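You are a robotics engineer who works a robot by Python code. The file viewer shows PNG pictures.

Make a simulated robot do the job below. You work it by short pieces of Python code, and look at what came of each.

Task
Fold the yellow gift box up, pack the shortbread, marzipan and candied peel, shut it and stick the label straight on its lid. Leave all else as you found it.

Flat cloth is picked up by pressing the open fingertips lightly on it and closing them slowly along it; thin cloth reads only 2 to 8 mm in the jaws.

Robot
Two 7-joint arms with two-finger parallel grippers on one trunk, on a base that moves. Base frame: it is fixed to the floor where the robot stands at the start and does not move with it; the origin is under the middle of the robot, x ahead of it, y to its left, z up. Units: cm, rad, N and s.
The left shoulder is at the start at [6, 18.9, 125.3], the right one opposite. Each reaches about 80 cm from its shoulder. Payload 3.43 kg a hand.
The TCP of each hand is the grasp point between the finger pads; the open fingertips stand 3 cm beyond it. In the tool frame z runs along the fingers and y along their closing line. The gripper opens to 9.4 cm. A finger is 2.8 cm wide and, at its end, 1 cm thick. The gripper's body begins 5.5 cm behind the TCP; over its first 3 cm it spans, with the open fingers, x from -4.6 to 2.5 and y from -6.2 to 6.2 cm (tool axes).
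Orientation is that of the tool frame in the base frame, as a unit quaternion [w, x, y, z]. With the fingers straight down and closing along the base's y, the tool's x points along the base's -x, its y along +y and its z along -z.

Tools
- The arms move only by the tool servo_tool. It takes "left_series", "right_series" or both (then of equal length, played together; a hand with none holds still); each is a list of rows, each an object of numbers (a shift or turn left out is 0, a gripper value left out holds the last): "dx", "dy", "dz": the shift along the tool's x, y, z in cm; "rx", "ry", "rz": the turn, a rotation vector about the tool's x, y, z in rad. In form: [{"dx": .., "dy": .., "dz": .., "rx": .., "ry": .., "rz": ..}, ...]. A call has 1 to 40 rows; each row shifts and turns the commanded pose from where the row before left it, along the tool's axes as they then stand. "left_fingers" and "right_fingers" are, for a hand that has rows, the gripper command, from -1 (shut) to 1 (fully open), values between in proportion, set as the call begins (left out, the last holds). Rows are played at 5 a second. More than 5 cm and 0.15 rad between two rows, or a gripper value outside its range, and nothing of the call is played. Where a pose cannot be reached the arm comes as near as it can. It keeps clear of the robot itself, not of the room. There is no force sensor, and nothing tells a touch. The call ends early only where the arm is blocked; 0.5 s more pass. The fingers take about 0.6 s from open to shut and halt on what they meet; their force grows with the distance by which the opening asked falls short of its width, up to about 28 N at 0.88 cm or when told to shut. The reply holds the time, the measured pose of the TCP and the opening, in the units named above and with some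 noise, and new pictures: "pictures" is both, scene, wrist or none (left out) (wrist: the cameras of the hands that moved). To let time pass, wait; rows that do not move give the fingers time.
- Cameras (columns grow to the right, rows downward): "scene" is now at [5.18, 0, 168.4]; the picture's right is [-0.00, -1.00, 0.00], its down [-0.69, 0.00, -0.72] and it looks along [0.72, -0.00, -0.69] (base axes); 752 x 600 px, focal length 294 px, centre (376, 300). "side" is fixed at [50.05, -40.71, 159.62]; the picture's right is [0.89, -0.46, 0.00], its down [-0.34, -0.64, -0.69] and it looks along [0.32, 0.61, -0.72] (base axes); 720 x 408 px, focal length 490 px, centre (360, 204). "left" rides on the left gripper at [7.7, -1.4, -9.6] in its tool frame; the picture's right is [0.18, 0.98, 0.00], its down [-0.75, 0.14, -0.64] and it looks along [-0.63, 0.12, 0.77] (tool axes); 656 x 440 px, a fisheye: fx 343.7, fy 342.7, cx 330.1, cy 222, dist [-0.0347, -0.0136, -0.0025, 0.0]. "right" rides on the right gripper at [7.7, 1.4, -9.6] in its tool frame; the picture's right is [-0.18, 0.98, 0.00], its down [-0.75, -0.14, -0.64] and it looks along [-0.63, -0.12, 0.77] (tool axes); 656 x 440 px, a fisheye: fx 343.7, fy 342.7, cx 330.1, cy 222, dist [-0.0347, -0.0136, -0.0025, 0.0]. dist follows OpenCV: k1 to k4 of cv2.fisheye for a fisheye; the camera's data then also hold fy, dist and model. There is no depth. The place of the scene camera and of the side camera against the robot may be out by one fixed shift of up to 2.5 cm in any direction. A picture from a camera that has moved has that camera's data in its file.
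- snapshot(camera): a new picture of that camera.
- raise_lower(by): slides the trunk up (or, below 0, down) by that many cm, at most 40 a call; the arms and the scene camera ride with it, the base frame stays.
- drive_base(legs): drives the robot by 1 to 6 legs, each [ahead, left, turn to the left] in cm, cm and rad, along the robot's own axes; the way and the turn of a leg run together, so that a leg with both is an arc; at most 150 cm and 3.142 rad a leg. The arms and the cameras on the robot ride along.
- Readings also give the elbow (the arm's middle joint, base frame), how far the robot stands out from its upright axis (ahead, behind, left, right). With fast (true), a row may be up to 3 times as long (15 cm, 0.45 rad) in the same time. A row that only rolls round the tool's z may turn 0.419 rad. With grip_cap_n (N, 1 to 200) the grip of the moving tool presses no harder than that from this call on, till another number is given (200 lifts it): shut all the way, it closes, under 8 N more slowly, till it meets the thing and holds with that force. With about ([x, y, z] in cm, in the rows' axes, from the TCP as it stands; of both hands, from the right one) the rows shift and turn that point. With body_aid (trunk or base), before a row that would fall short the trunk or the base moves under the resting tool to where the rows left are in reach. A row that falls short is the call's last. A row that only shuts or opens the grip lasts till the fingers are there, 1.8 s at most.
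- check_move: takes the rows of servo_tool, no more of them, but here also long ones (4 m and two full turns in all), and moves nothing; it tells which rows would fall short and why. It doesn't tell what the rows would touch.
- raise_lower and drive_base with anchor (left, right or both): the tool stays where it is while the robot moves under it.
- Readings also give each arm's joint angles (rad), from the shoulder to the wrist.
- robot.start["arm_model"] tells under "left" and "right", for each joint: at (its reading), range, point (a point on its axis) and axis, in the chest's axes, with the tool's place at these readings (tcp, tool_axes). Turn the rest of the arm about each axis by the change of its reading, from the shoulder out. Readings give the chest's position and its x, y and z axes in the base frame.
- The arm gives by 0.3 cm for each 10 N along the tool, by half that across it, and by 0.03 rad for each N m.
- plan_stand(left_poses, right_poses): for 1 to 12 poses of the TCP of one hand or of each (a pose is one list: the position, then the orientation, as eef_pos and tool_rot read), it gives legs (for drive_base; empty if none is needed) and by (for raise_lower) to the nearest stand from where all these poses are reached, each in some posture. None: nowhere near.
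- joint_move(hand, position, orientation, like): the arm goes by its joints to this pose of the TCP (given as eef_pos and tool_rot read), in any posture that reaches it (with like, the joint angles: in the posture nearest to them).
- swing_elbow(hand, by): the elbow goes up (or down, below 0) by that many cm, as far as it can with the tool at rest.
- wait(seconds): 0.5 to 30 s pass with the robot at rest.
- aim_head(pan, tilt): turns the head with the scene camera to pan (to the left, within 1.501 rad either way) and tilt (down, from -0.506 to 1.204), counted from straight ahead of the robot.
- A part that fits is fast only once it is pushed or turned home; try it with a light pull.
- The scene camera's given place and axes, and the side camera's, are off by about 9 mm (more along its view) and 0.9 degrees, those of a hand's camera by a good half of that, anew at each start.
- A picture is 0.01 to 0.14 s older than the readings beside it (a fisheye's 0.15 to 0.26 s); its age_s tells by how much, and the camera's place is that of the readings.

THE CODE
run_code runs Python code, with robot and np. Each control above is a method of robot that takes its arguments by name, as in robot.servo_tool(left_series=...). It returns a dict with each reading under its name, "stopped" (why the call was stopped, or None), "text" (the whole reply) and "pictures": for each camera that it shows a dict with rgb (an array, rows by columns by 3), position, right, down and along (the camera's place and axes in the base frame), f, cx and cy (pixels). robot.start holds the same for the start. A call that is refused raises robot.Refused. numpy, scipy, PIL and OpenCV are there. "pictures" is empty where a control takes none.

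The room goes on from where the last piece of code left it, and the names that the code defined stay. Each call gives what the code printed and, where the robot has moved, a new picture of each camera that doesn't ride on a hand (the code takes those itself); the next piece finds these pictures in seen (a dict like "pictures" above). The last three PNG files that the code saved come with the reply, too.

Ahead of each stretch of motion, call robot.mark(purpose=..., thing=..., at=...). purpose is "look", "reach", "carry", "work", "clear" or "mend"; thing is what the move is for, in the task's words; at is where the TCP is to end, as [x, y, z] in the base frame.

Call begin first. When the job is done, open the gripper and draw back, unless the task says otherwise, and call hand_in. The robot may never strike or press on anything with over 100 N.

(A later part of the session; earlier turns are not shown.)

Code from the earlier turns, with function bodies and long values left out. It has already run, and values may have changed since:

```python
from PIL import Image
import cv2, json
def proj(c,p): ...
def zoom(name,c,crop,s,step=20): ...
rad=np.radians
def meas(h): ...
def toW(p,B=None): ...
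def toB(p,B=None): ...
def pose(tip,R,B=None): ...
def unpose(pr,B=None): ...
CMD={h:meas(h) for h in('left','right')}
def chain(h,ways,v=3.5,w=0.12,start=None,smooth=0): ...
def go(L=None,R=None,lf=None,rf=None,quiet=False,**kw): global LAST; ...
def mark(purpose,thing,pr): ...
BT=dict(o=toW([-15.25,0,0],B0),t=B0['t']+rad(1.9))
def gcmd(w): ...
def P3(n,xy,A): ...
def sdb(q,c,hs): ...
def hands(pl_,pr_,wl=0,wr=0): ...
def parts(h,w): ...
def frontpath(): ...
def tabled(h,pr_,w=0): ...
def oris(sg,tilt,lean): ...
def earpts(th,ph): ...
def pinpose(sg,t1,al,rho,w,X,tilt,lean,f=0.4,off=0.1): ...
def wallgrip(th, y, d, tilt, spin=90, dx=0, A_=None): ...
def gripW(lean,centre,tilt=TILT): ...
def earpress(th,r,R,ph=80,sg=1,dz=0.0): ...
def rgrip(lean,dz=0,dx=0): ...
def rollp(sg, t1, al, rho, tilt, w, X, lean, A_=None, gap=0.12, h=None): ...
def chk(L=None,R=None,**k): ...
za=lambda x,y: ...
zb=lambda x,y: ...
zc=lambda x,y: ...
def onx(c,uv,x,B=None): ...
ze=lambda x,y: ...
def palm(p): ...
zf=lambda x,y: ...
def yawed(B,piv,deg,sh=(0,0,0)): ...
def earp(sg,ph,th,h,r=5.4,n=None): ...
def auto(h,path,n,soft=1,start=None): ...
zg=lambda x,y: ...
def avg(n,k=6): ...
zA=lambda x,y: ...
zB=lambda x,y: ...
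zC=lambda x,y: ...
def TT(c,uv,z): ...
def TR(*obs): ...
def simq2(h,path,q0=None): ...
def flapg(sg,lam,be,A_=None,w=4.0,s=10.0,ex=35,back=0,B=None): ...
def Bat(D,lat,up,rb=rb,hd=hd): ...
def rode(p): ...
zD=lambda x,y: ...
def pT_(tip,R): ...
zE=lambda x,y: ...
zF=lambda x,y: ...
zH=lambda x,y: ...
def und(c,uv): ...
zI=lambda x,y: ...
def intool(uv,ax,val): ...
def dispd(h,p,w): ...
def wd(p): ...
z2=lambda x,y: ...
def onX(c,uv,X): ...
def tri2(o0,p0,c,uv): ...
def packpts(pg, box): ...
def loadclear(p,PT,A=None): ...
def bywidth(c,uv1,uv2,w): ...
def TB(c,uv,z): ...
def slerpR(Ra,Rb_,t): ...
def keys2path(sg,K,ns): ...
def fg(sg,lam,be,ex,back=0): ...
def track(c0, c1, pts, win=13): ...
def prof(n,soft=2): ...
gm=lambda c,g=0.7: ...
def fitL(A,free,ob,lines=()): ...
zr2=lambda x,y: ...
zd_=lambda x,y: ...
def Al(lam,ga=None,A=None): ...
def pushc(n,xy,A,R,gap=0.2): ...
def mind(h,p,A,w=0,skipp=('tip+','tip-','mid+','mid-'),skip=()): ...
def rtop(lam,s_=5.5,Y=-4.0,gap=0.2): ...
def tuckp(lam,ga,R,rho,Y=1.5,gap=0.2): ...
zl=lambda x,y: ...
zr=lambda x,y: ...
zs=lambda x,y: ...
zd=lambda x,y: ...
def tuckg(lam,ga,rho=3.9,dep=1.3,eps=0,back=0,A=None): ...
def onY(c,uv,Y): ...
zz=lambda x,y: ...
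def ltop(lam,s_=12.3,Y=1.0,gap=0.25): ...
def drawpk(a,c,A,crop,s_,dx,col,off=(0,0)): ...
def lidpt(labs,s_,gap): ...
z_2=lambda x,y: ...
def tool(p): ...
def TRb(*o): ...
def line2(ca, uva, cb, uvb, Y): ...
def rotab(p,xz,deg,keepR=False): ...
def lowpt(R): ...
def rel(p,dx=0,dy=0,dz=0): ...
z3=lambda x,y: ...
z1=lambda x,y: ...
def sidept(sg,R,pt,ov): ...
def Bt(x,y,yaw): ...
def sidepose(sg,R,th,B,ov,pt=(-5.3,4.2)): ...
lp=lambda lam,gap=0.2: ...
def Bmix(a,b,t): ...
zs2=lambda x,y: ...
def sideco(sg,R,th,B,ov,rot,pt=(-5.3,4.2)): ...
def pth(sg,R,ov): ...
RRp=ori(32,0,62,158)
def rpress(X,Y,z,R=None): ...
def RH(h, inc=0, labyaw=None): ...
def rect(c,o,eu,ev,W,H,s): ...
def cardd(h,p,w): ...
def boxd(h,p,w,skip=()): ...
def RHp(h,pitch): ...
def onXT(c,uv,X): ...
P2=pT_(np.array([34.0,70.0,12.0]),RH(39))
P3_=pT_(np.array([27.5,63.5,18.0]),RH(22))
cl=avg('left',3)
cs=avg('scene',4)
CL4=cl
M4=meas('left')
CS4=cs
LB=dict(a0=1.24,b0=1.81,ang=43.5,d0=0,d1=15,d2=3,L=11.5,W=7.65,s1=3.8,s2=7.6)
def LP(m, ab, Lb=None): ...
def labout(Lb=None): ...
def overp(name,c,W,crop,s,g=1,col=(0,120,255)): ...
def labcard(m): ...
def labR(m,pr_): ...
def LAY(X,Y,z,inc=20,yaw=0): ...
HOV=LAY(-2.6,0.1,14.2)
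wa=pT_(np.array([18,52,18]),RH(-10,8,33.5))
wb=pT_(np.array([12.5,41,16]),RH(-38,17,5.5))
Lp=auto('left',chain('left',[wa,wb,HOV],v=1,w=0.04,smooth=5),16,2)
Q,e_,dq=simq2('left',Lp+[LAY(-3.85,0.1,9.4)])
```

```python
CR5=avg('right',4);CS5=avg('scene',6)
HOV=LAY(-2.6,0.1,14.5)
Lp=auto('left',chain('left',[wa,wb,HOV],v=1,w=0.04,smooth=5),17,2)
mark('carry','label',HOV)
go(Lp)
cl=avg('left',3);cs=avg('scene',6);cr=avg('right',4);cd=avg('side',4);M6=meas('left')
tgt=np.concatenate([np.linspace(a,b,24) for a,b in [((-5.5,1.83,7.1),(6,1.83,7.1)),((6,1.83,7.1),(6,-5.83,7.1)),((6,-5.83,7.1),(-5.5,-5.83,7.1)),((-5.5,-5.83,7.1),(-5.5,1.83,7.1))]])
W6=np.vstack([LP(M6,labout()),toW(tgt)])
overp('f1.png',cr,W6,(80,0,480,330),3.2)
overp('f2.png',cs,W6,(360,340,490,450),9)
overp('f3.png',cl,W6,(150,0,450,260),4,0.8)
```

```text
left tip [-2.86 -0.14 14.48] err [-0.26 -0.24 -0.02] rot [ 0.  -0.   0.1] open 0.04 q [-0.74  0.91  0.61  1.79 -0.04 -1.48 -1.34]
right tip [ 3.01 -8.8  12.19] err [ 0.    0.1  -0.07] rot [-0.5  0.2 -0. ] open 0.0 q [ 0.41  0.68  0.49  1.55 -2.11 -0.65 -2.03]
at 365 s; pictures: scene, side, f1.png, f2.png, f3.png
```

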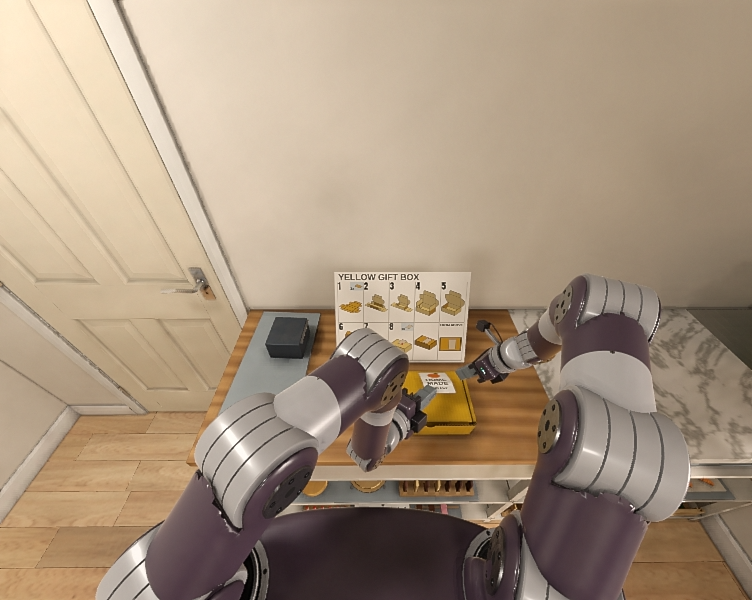

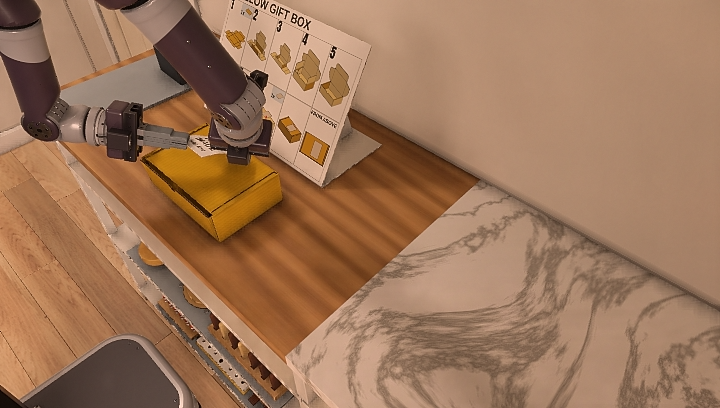

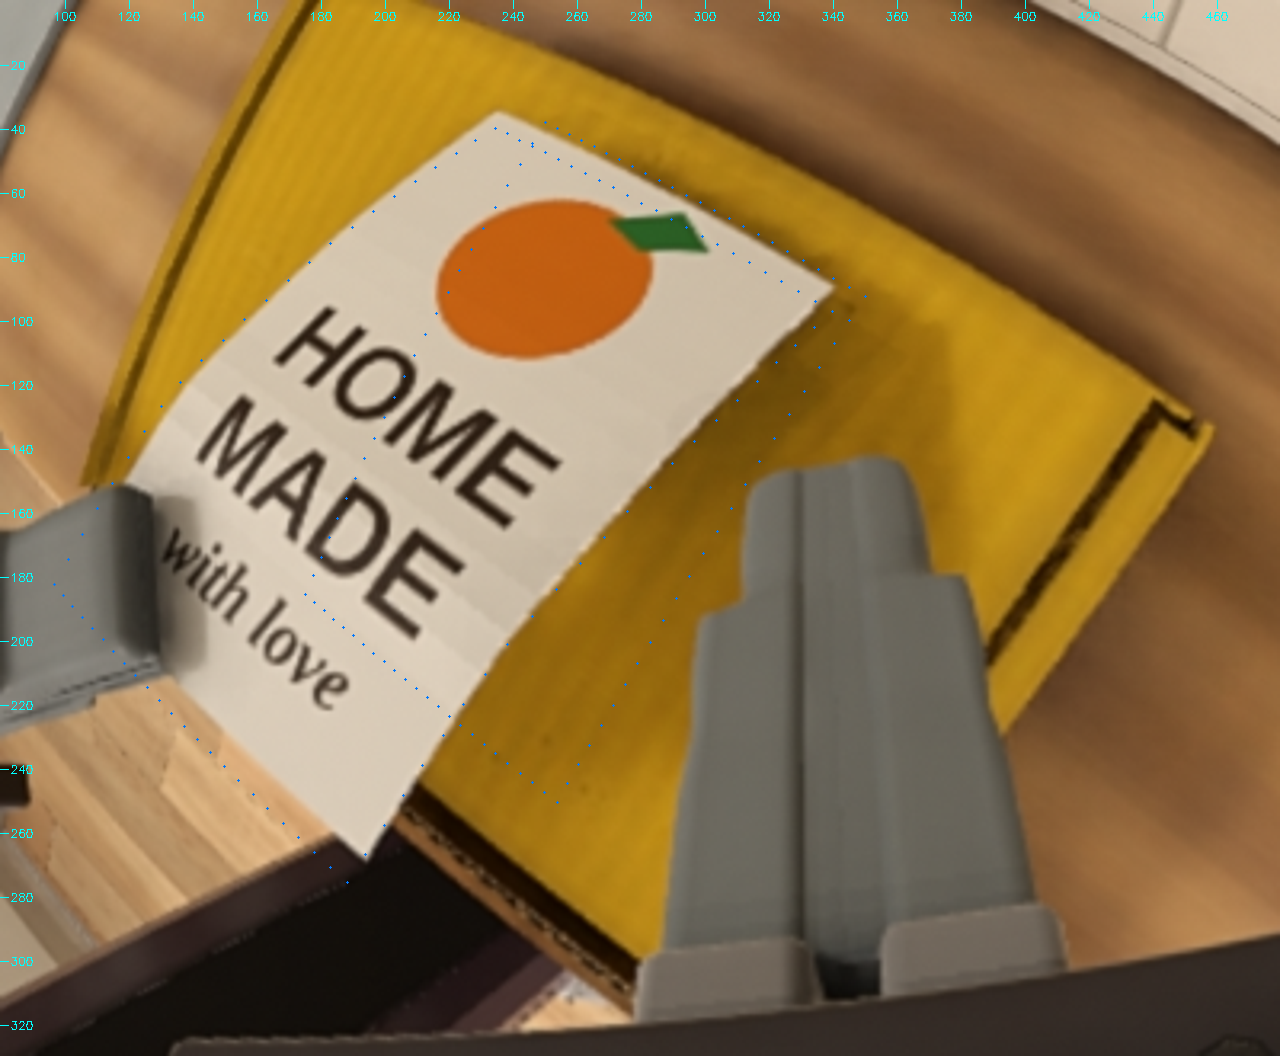

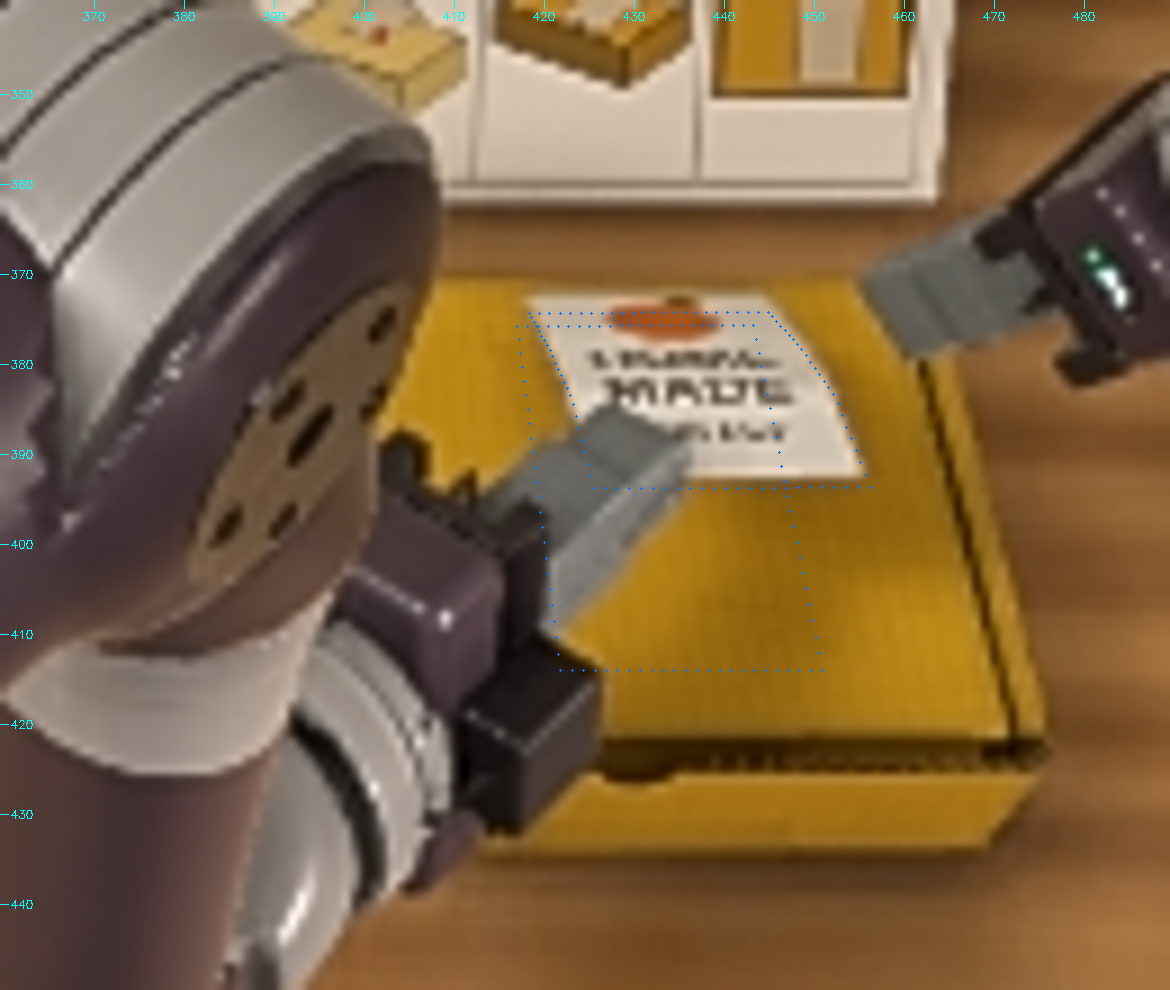

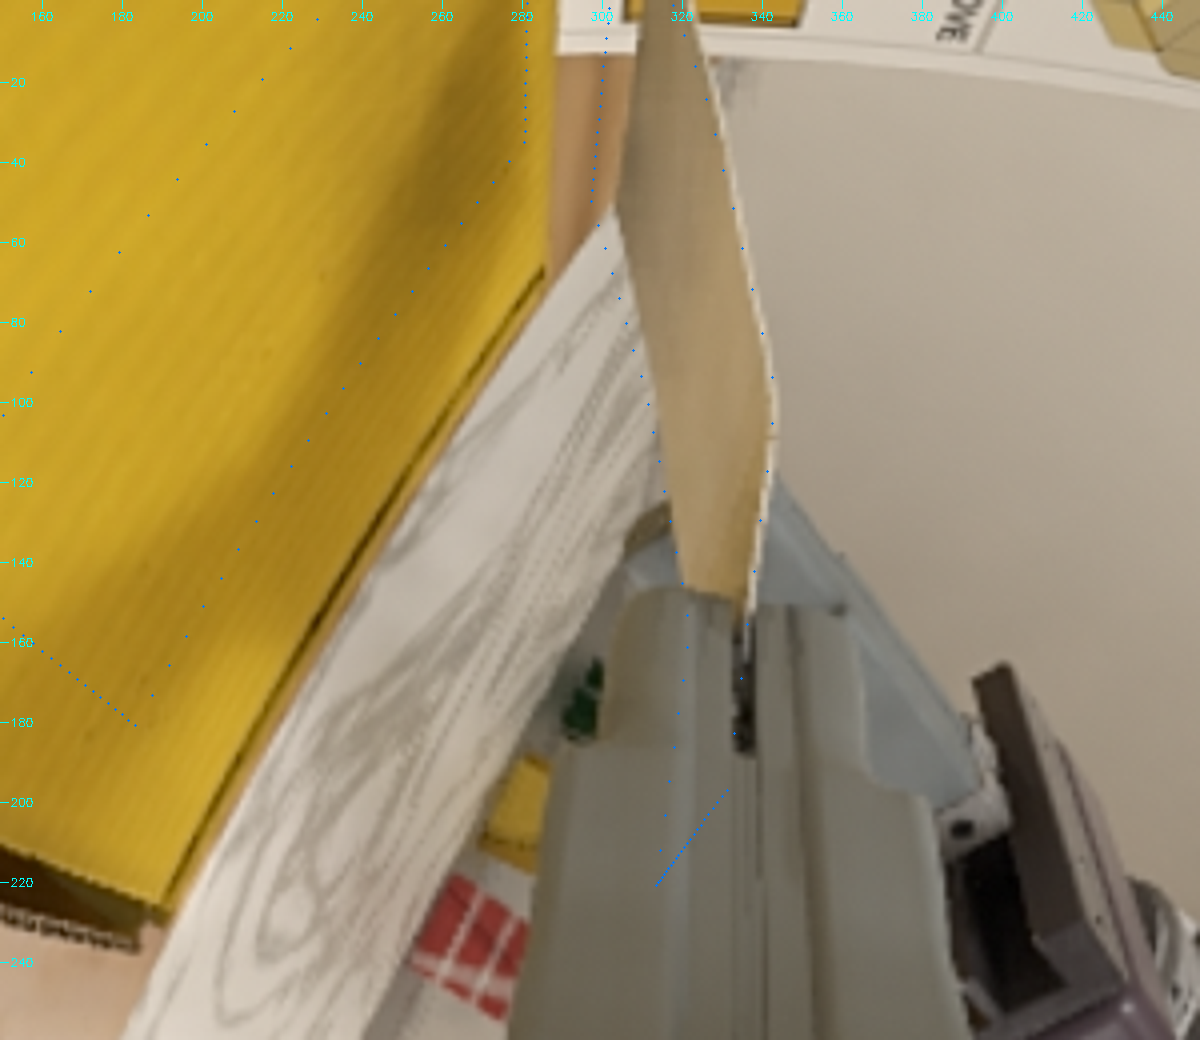

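```python
from scipy.ndimage import map_coordinates
def edge(c,a,b,dirv,z,rng=0.7,n=15,ch=None,sign=0):
    # search, on the plane z, from points on a-b along dirv for the strongest step; returns BOX xy
    img=np.asarray(c['rgb'],float);g=img@np.array(ch if ch is not None else [.33,.33,.33]);out=[]
    ts=np.arange(-rng,rng,0.02)
    for p in np.linspace(a,b,n):
        Q=np.c_[p[0]+ts*dirv[0],p[1]+ts*dirv[1],np.full(len(ts),z)];uv=proj(c,toW(Q))
        if uv.min()<1 or uv[:,0].max()>g.shape[1]-2 or uv[:,1].max()>g.shape[0]-2: continue
        v=map_coordinates(g,[uv[:,1],uv[:,0]],order=3,mode='nearest');d=np.gradient(cv2.GaussianBlur(v[None],(0,0),2)[0]);d=abs(d) if sign==0 else d*sign
        i=np.argmax(d[3:-3])+3;out.append(Q[i,:2])
    return np.array(out)
def lfit(Pts,ax):
    # ax=0: line X=f(Y); ax=1: Y=f(X). gives offset at 0 and yaw (deg, ccw)
    u,v=(Pts[:,1],Pts[:,0]) if ax==0 else (Pts[:,0],Pts[:,1]);k=np.ones(len(u),bool)
    for _ in range(3):
        c_=np.polyfit(u[k],v[k],1);r_=v-np.polyval(c_,u);k=abs(r_)<max(0.06,2*np.median(abs(r_)))
    return round(c_[1],2),round(np.degrees(np.arctan(c_[0]))*(-1 if ax==0 else 1),2),int(k.sum()),round(r_[k].std(),3)
YC=[0.5,0.5,-1]
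for nm,c in (('R',CR5),('S',CS5)):
    print(nm,'back',lfit(edge(c,(7.8,-9),(7.8,7),(1,0),7.1,ch=YC,sign=-1),0),'front',lfit(edge(c,(-7.2,-5),(-7.2,9),(1,0),7.1,sign=1),0),
      'left',lfit(edge(c,(-6,10.4),(6,10.4),(0,1),7.1,sign=-1),1),'right',lfit(edge(c,(1 if nm=='R' else -6,-10.6),(6.5 if nm=='R' else 2,-10.6),(0,1),7.1,sign=1),1))
print('far corners',TR((cr,(340,89)),(cl,(303,53)))[0]-[14.5,37,0],TR((cr,(340,89)),(cl,(303,53)),(cs,(444.5,372.3)))[0]-[14.5,37,0],TR((cr,(235,34.3)),(cs,(417.5,372.4)))[0]-[14.5,37,0])
print('near right',TR((cr,(193.7,269.3)),(cs,(455.7,392.6)))[0]-[14.5,37,0])
for z in (8.6,8.9,9.2): print(z,TB(cr,(235,34.3),z),TB(cr,(340,89),z),lfit(edge(cr,(5.9,1),(5.9,-5.5),(1,0),z,ch=[0,0,1],sign=-1),0))
for z in (14.6,14.9): print(z,TB(cr,(193.7,269.3),z),lfit(edge(cr,(-3.8,-2),(-3.8,-5.7),(1,0),z,ch=[0,0,1],sign=1),0))
print(toB(LP(M6,[(0,0),(0,7.65),(11.5,0),(11.5,7.65)])).round(2))
```

```text
R back (np.float64(7.41), np.float64(0.26), 11, np.float64(0.006)) front (np.float64(-7.29), np.float64(0.15), 15, np.float64(0.015)) left (np.float64(9.96), np.float64(0.74), 15, np.float64(0.015)) right (np.float64(-10.96), np.float64(0.0), 13, np.float64(0.014))
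S back (np.float64(7.7), np.float64(-0.06), 15, np.float64(0.013)) front (np.float64(-7.47), np.float64(-0.05), 15, np.float64(0.009)) left (np.float64(10.69), np.float64(0.33), 12, np.float64(0.032)) right (np.float64(-10.79), np.float64(0.14), 15, np.float64(0.038))
far corners [ 5.68 -5.99  9.13] [ 5.72 -5.91  9.14] [5.86 1.82 8.86]
near right [-3.64 -6.01 14.73]
8.6 [5.77 1.93 8.6 ] [ 5.85 -5.72  8.6 ] (np.float64(5.84), np.float64(0.31), 15, np.float64(0.009))
8.9 [5.77 1.7  8.9 ] [ 5.85 -5.81  8.9 ] (np.float64(5.83), np.float64(0.45), 15, np.float64(0.01))
9.2 [5.77 1.47 9.2 ] [ 5.84 -5.91  9.2 ] (np.float64(5.82), np.float64(0.56), 15, np.float64(0.009))
14.6 [-3.78 -5.98 14.6 ] (np.float64(-3.79), np.float64(0.29), 13, np.float64(0.011))
14.9 [-3.52 -6.12 14.9 ] (np.float64(-3.56), np.float64(0.7), 13, np.float64(0.013))
[[-4.03  1.67 14.9 ]
 [-4.01 -5.98 14.9 ]
 [ 5.46  1.69  8.69]
 [ 5.48 -5.96  8.69]]
at 365 s; pictures: none, as the robot has not moved
```

```python
def shape(f,t1=20,k=9.3):
    t2=t3=t1
    for _ in range(50):
        t2=t1+k*(np.cos(rad(t2))*(1.5-f)+np.cos(rad(t3))*(0.5-f));t3=t2+k*np.cos(rad(t3))*(0.5-f)
    T=np.radians([t1,t2,t3]);l=np.array([2.59,3.83,3.83]);return (l*np.cos(T)).sum(),(l*np.sin(T)).sum(),t2,t3
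r0,h0,_,_=shape(0);ways=[]
for f in (0,0.3,0.6,0.9,1.15,1.33):
    r_,h_,t2,t3=shape(f);print(f,round(r_,2),round(h_,2),round(t2,1),round(t3,1));ways.append(LAY(-2.62-(r_-r0),-0.1,7.15+h_,20,-0.2))
Lp=auto('left',chain('left',ways,v=0.3),10,1)
print([boxd('left',p,0) for p in Lp[-3:]],unpose(Lp[-1])[0])
mark('carry','label',Lp[-1])
go(Lp)
cl=avg('left',3);cs=avg('scene',6);cr=avg('right',4);M7=meas('left')
overp('f1.png',cr,toW(tgt),(80,0,480,330),3.2)
overp('f3.png',cl,toW(tgt),(150,0,450,260),4,0.8)
print('far',lfit(edge(cr,(5.9,1),(5.9,-5.5),(1,0),7.1,ch=[0,0,1],sign=-1),0),'back',lfit(edge(cr,(7.6,-9),(7.6,7),(1,0),7.1,ch=YC,sign=-1),0))
```

```text
0 8.56 5.48 35.1 38.7
0.3 8.94 4.93 31.1 32.7
0.6 9.31 4.27 26.6 25.8
0.9 9.63 3.49 21.7 18.1
1.15 9.85 2.76 17.2 11.3
1.33 9.96 2.22 13.9 6.2
[(1.17, 'cam'), (0.69, 'cam'), (0.54, 'cam')] [-4.02085916 -0.1         9.36613493]
left tip [-4.04 -0.05  9.21] err [-0.02  0.05 -0.16] rot [ 0.2 -0.  -0.2] open 0.04 q [-0.76  1.07  0.64  1.65 -0.02 -1.54 -1.33]
right tip [ 3.01 -8.79 12.19] err [ 0.    0.1  -0.07] rot [-0.5  0.2 -0. ] open 0.0 q [ 0.41  0.68  0.49  1.55 -2.11 -0.65 -2.03]
far (np.float64(5.79), np.float64(-0.26), 15, np.float64(0.009)) back (np.float64(7.4), np.float64(0.35), 12, np.float64(0.006))
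at 368 s; pictures: scene, side, f1.png, f3.png
```

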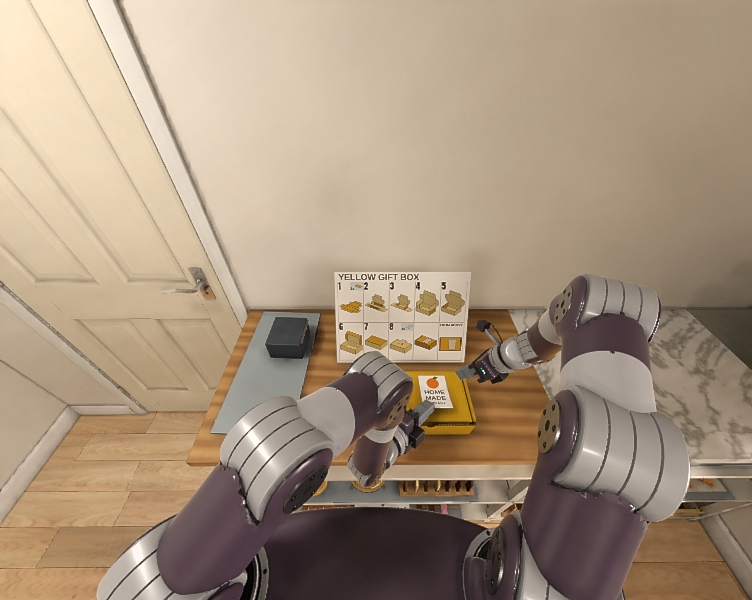

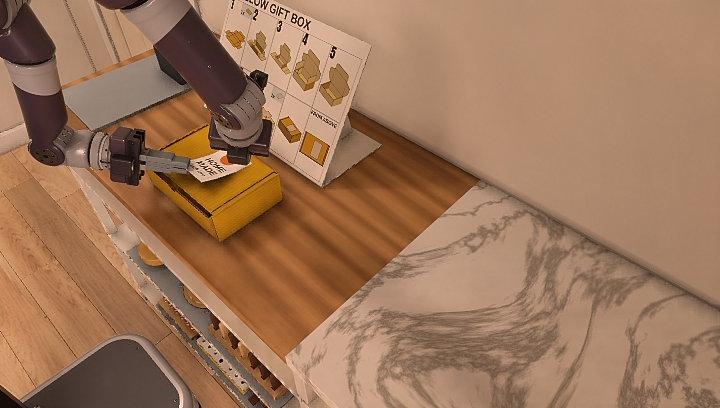

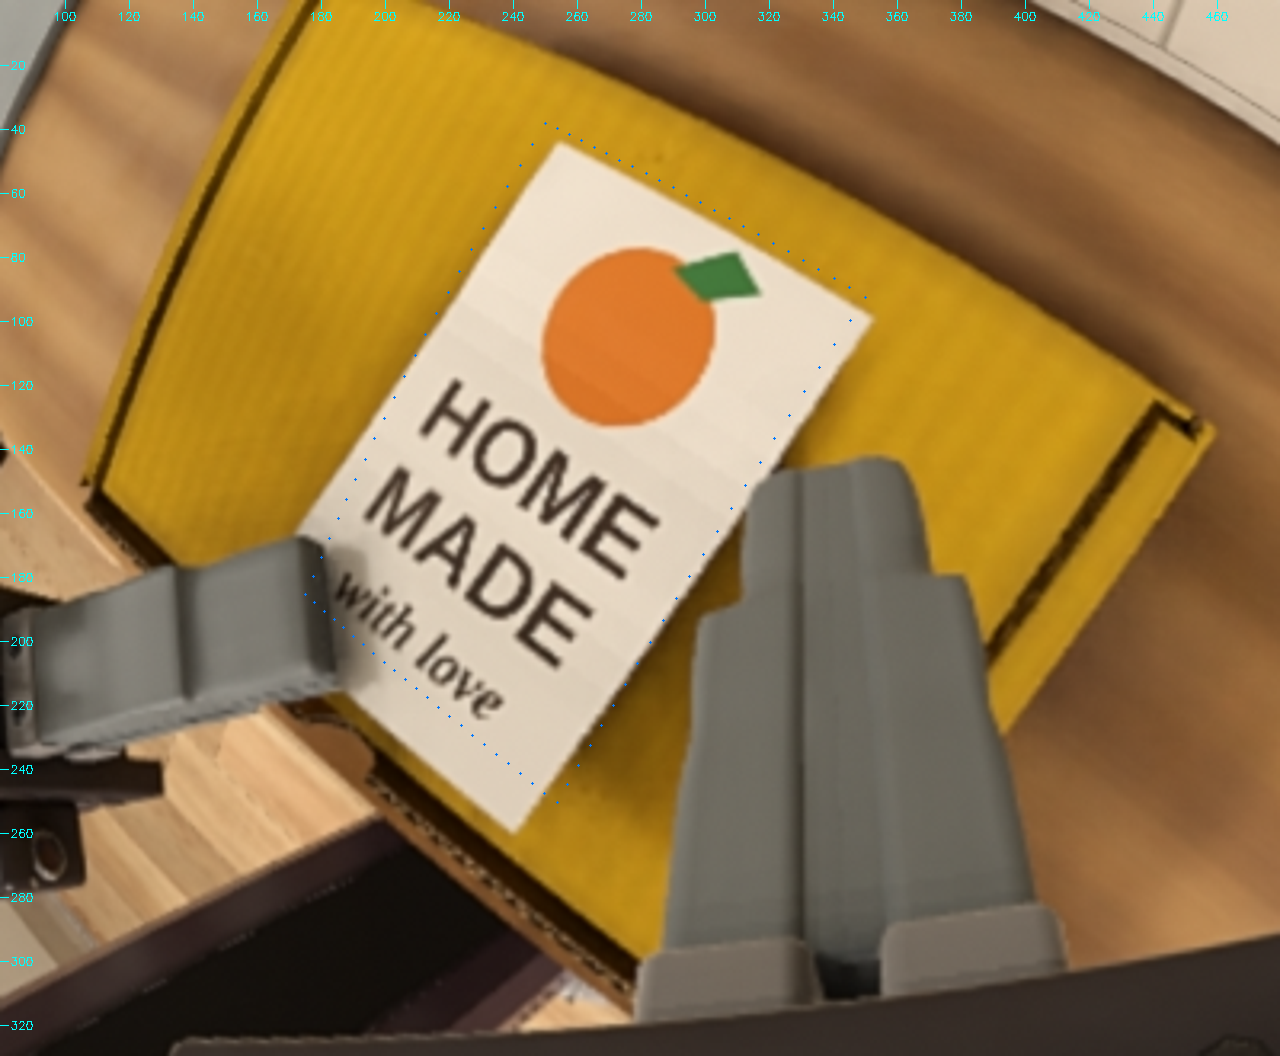

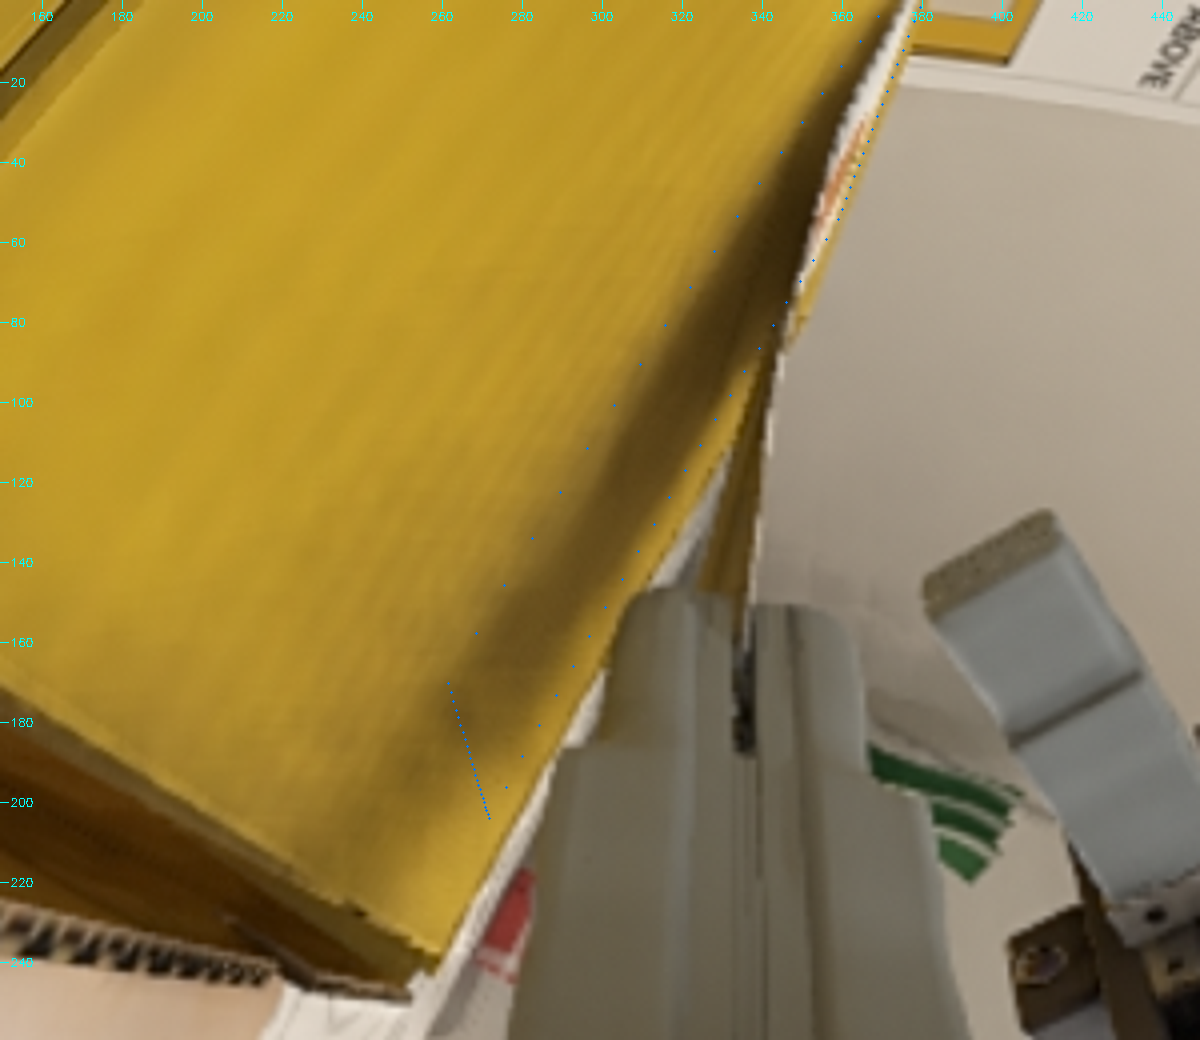

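```python
PR1=rpress(3.9,-2.3,6.85)
Rp=auto('right',chain('right',[rpress(3.8,-3.2,9.8),rpress(3.9,-2.3,8.2),rpress(3.9,-2.3,7.5)],v=0.5,smooth=2),7,1)+[rpress(3.9,-2.3,7.1),PR1,PR1]
print([hands(CMD['left'],p)[0] for p in Rp],simq2('right',Rp)[1:],lowpt(RRp))
mark('work','label',PR1)
go(None,Rp)
cl=avg('left',3);cr=avg('right',4)
zoom('f1.png',cr,(0,0,656,440),2,40)
zoom('f3.png',gm(cl,0.8),(200,0,500,260),4)
```

```text
[9.5, 8.6, 7.7, 7.0, 6.1, 5.5, 5.1, 4.8, 4.6, 4.6] (np.float64(0.0), np.float64(0.05)) [-0.50816582 -1.10337998 -0.75783911]
left tip [-4.03 -0.07  9.23] err [-0.01  0.03 -0.14] rot [ 0.2 -0.1 -0.2] open 0.04 q [-0.76  1.07  0.64  1.65 -0.02 -1.54 -1.33]
right tip [ 4.45 -1.2   7.78] err [ 0.04 -0.    0.17] rot [-0.3  0.1 -0. ] open 0.0 q [ 0.22  0.74  0.6   1.47 -1.86 -0.56 -2.12]
at 370 s; pictures: scene, side, f1.png, f3.png
```

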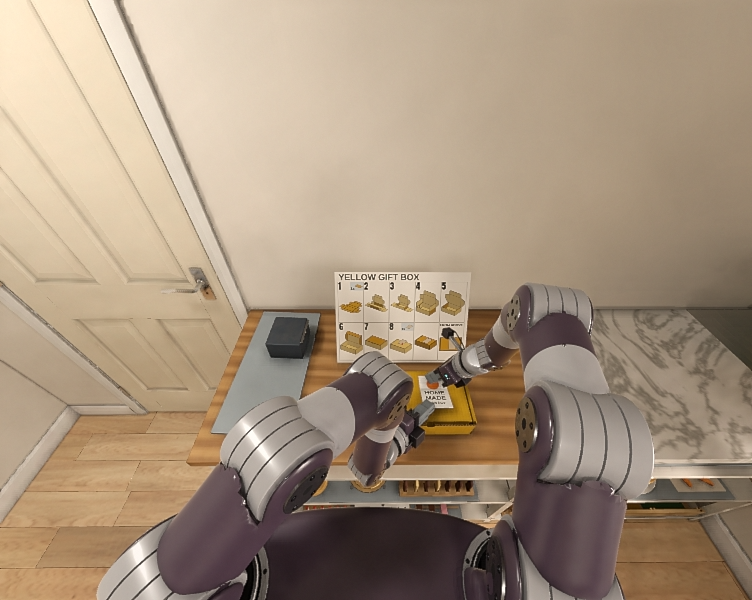

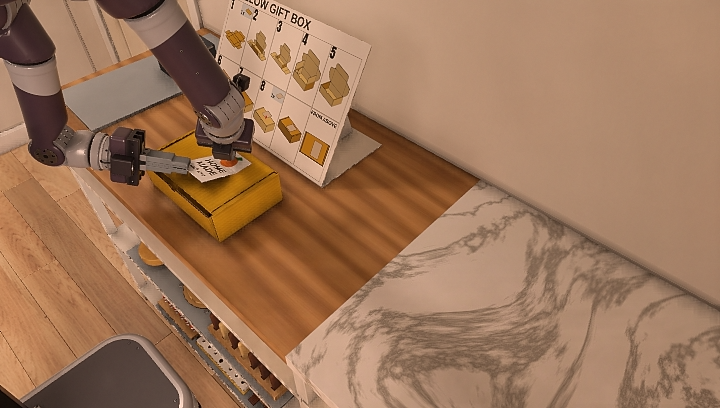

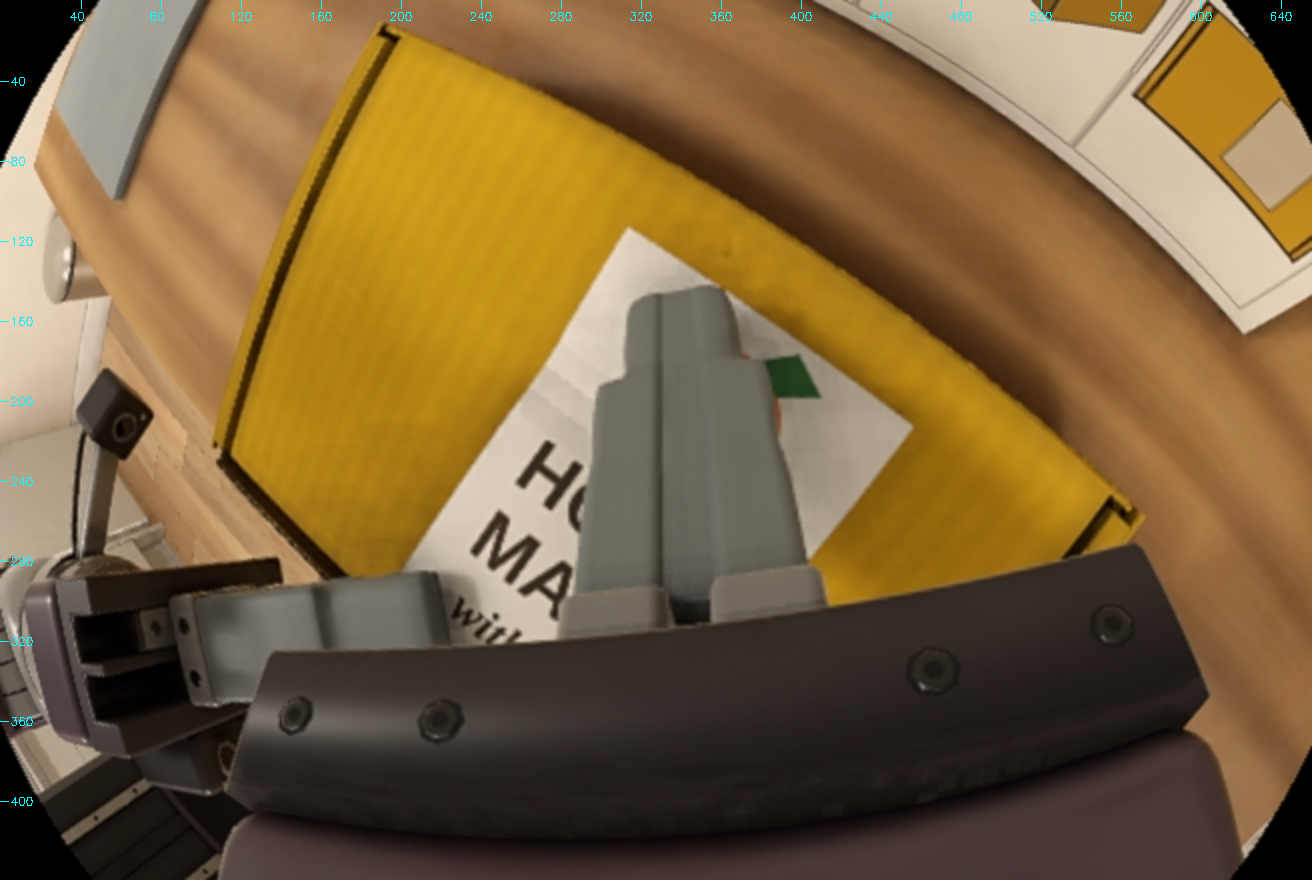

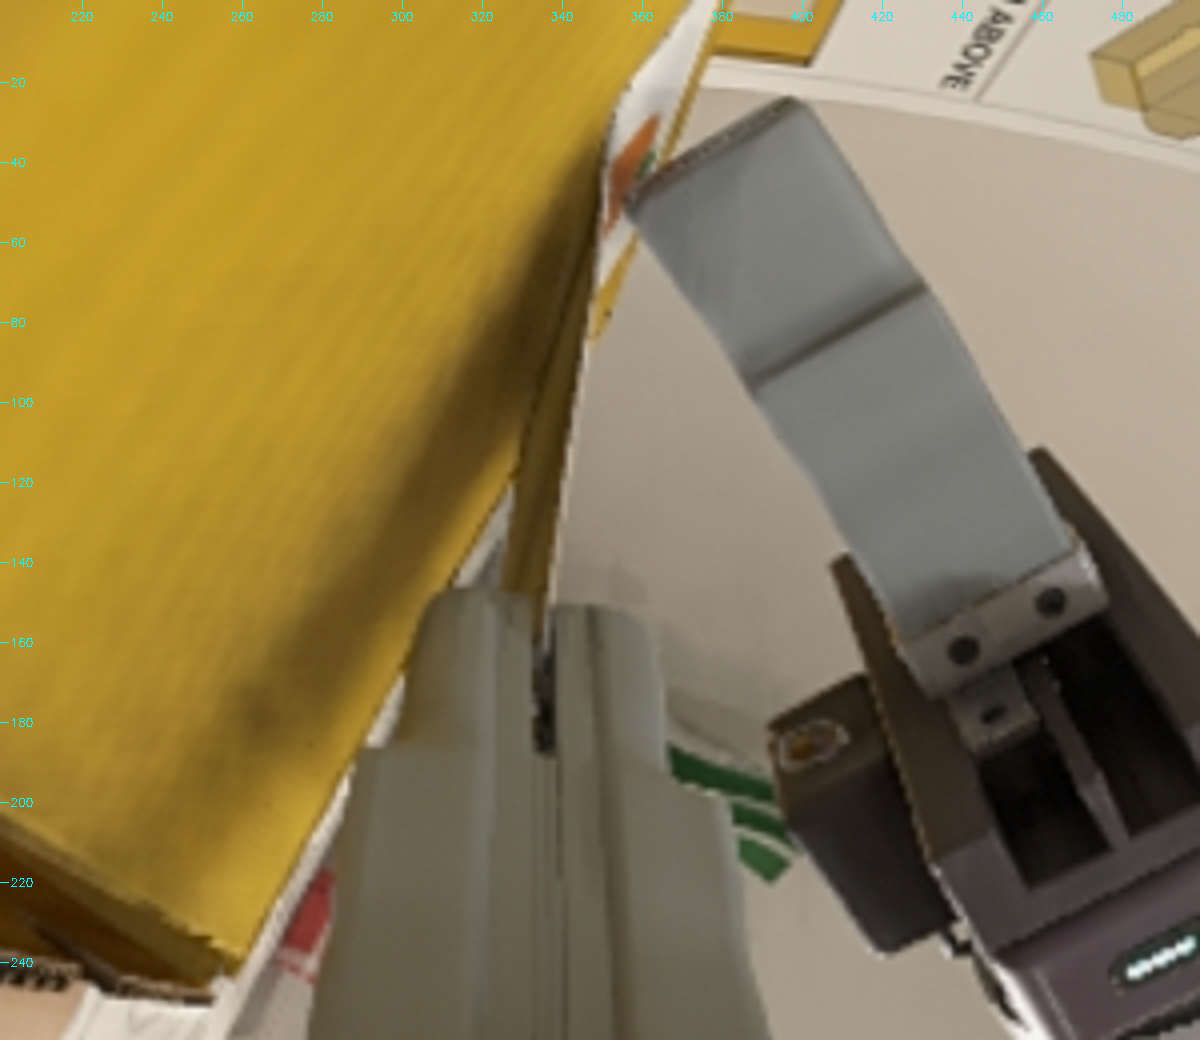

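```python
RLy=unpose(CMD['left'])[1];t0=unpose(CMD['left'])[0]
lead=RLy@np.array([1.32,0.45+0.85,-0.05]);print('lead',lead.round(2))
def LW(X,Y,z): return pose(np.array([X,Y,z])-lead,RLy)
wayL=[pose(t0-RLy[:,2]*3.0,RLy),pose(np.array([-9.6,3.2,10.0]),RLy),pose(np.array([-10.9,3.3,8.2]),RLy),LW(-9.2,4.2,6.1)]
Lp=auto('left',chain('left',wayL,v=0.4,smooth=3),10,1)
print([(unpose(p)[0].round(1).tolist(),boxd('left',p,0.9)) for p in Lp])
print(tabled('left',LW(-7.7,4.2,6.1),0.9),boxd('left',LW(-7.7,4.2,6.1),0.9,skip=('tip+','tip-')))
print(simq2('left',Lp)[1:],chk(L=Lp+[LW(-7.7,4.2,6.1)]))
CL8=cl
overp('f1.png',cl,toW(np.vstack([P3('front',np.linspace((-14.65,-11.3),(-14.65,11.3),60),Al(0)),P3('lid',np.linspace((29.4,-10.6),(29.4,10.6),60),Al(0))])),(0,0,400,300),3,0.7)
```

```text
lead [1.27 0.99 0.92]
[([-4.5, 0.4, 9.5], (0.6, 'mid-')), ([-5.4, 1.3, 9.9], (0.92, 'mid-')), ([-6.4, 2.0, 10.1], (1.15, 'mid-')), ([-7.6, 2.5, 10.1], (1.21, 'tip-')), ([-8.8, 2.9, 10.0], (1.17, 'tip-')), ([-9.9, 3.2, 9.5], (1.32, 'tip-')), ([-10.7, 3.3, 8.4], (1.62, 'tip-')), ([-10.7, 3.3, 7.1], (1.25, 'tip+')), ([-10.6, 3.2, 5.8], (0.78, 'tip+')), ([-10.5, 3.2, 5.2], (0.68, 'tip+'))]
('body', 1.83) (0.45, 'mid+')
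every row is in reach
(np.float64(0.0), np.float64(0.05)) every row is in reach
at 370 s; pictures: scene, side, f1.png
```

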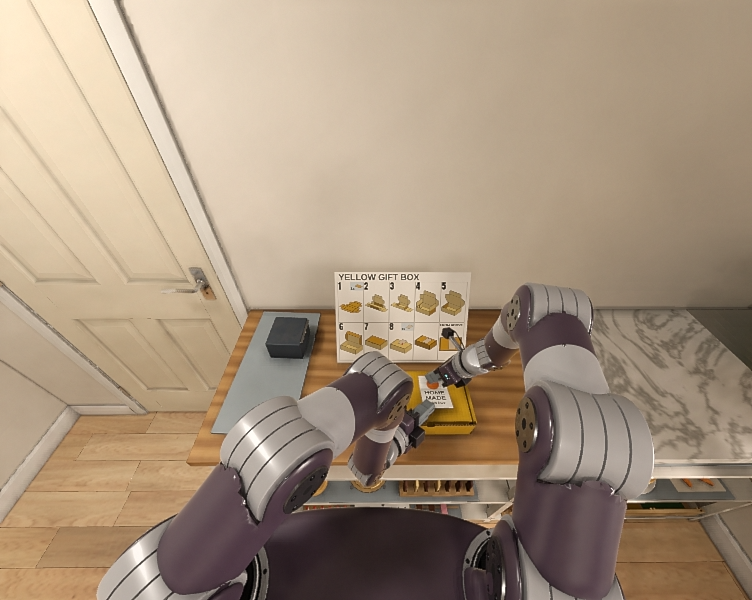

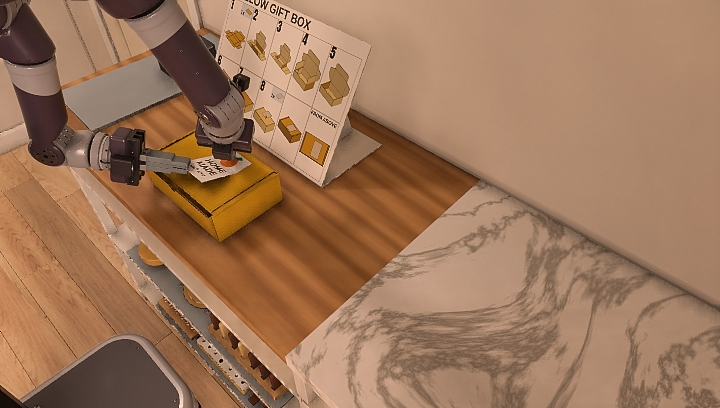

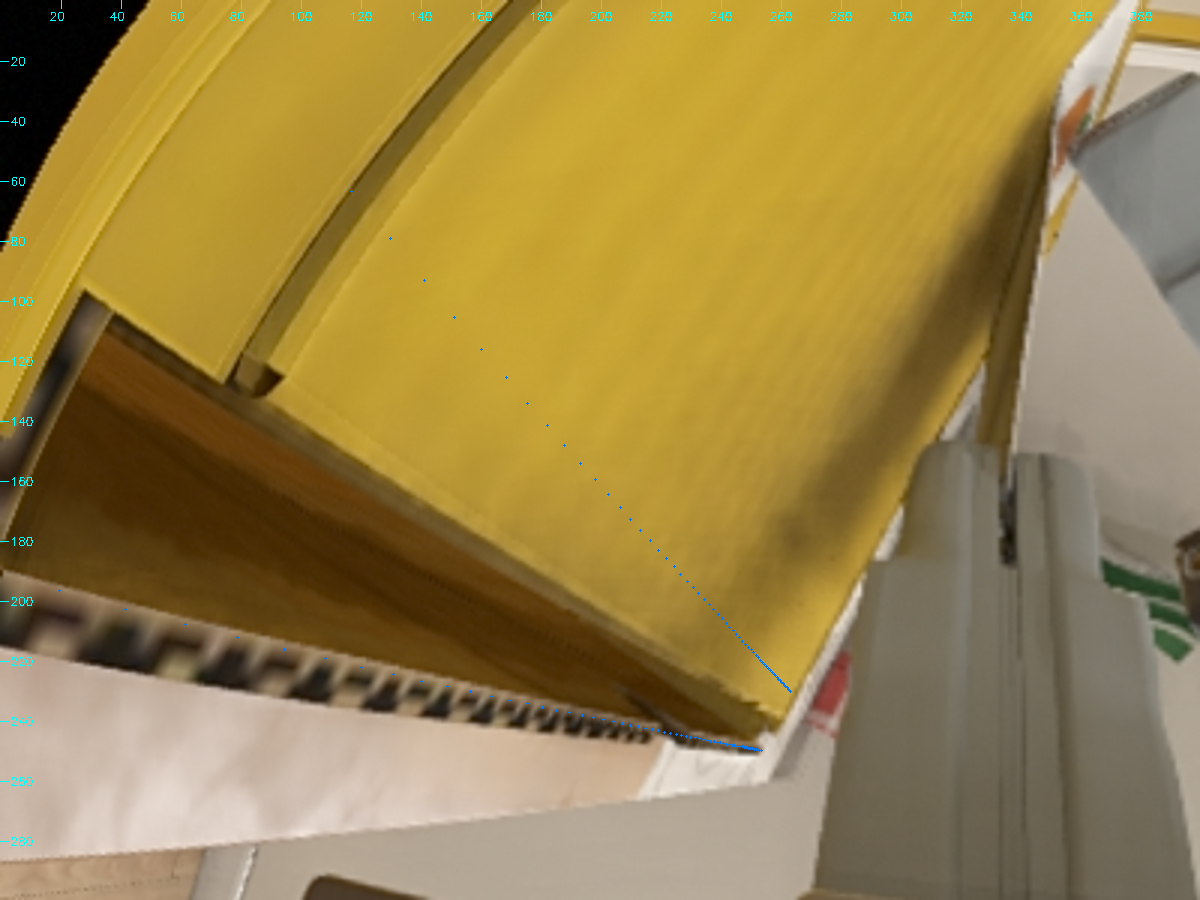

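```python
mark('clear','label',Lp[-1])
go([CMD['left']]*2+Lp,lf=gcmd(0.9))
cl=avg('left',3);cr=avg('right',4);cd=avg('side',4)
zoom('f1.png',cr,(0,0,656,440),2,40)
zoom('f2.png',gm(cl,0.75),(0,0,656,440),2,40)
zoom('f3.png',cd,(130,110,300,250),7,10)
```

```text
left tip [-10.55   3.16   5.07] err [-0.08 -0.06 -0.1 ] rot [ 0.2 -0.  -0.1] open 0.85 q [-0.87  1.2   0.77  1.61  0.08 -1.75 -1.29]
right tip [ 4.44 -1.2   7.77] err [ 0.04 -0.01  0.16] rot [-0.3  0.1 -0.1] open 0.0 q [ 0.22  0.75  0.59  1.47 -1.86 -0.56 -2.12]
at 373 s; pictures: scene, side, f1.png, f2.png, f3.png
```

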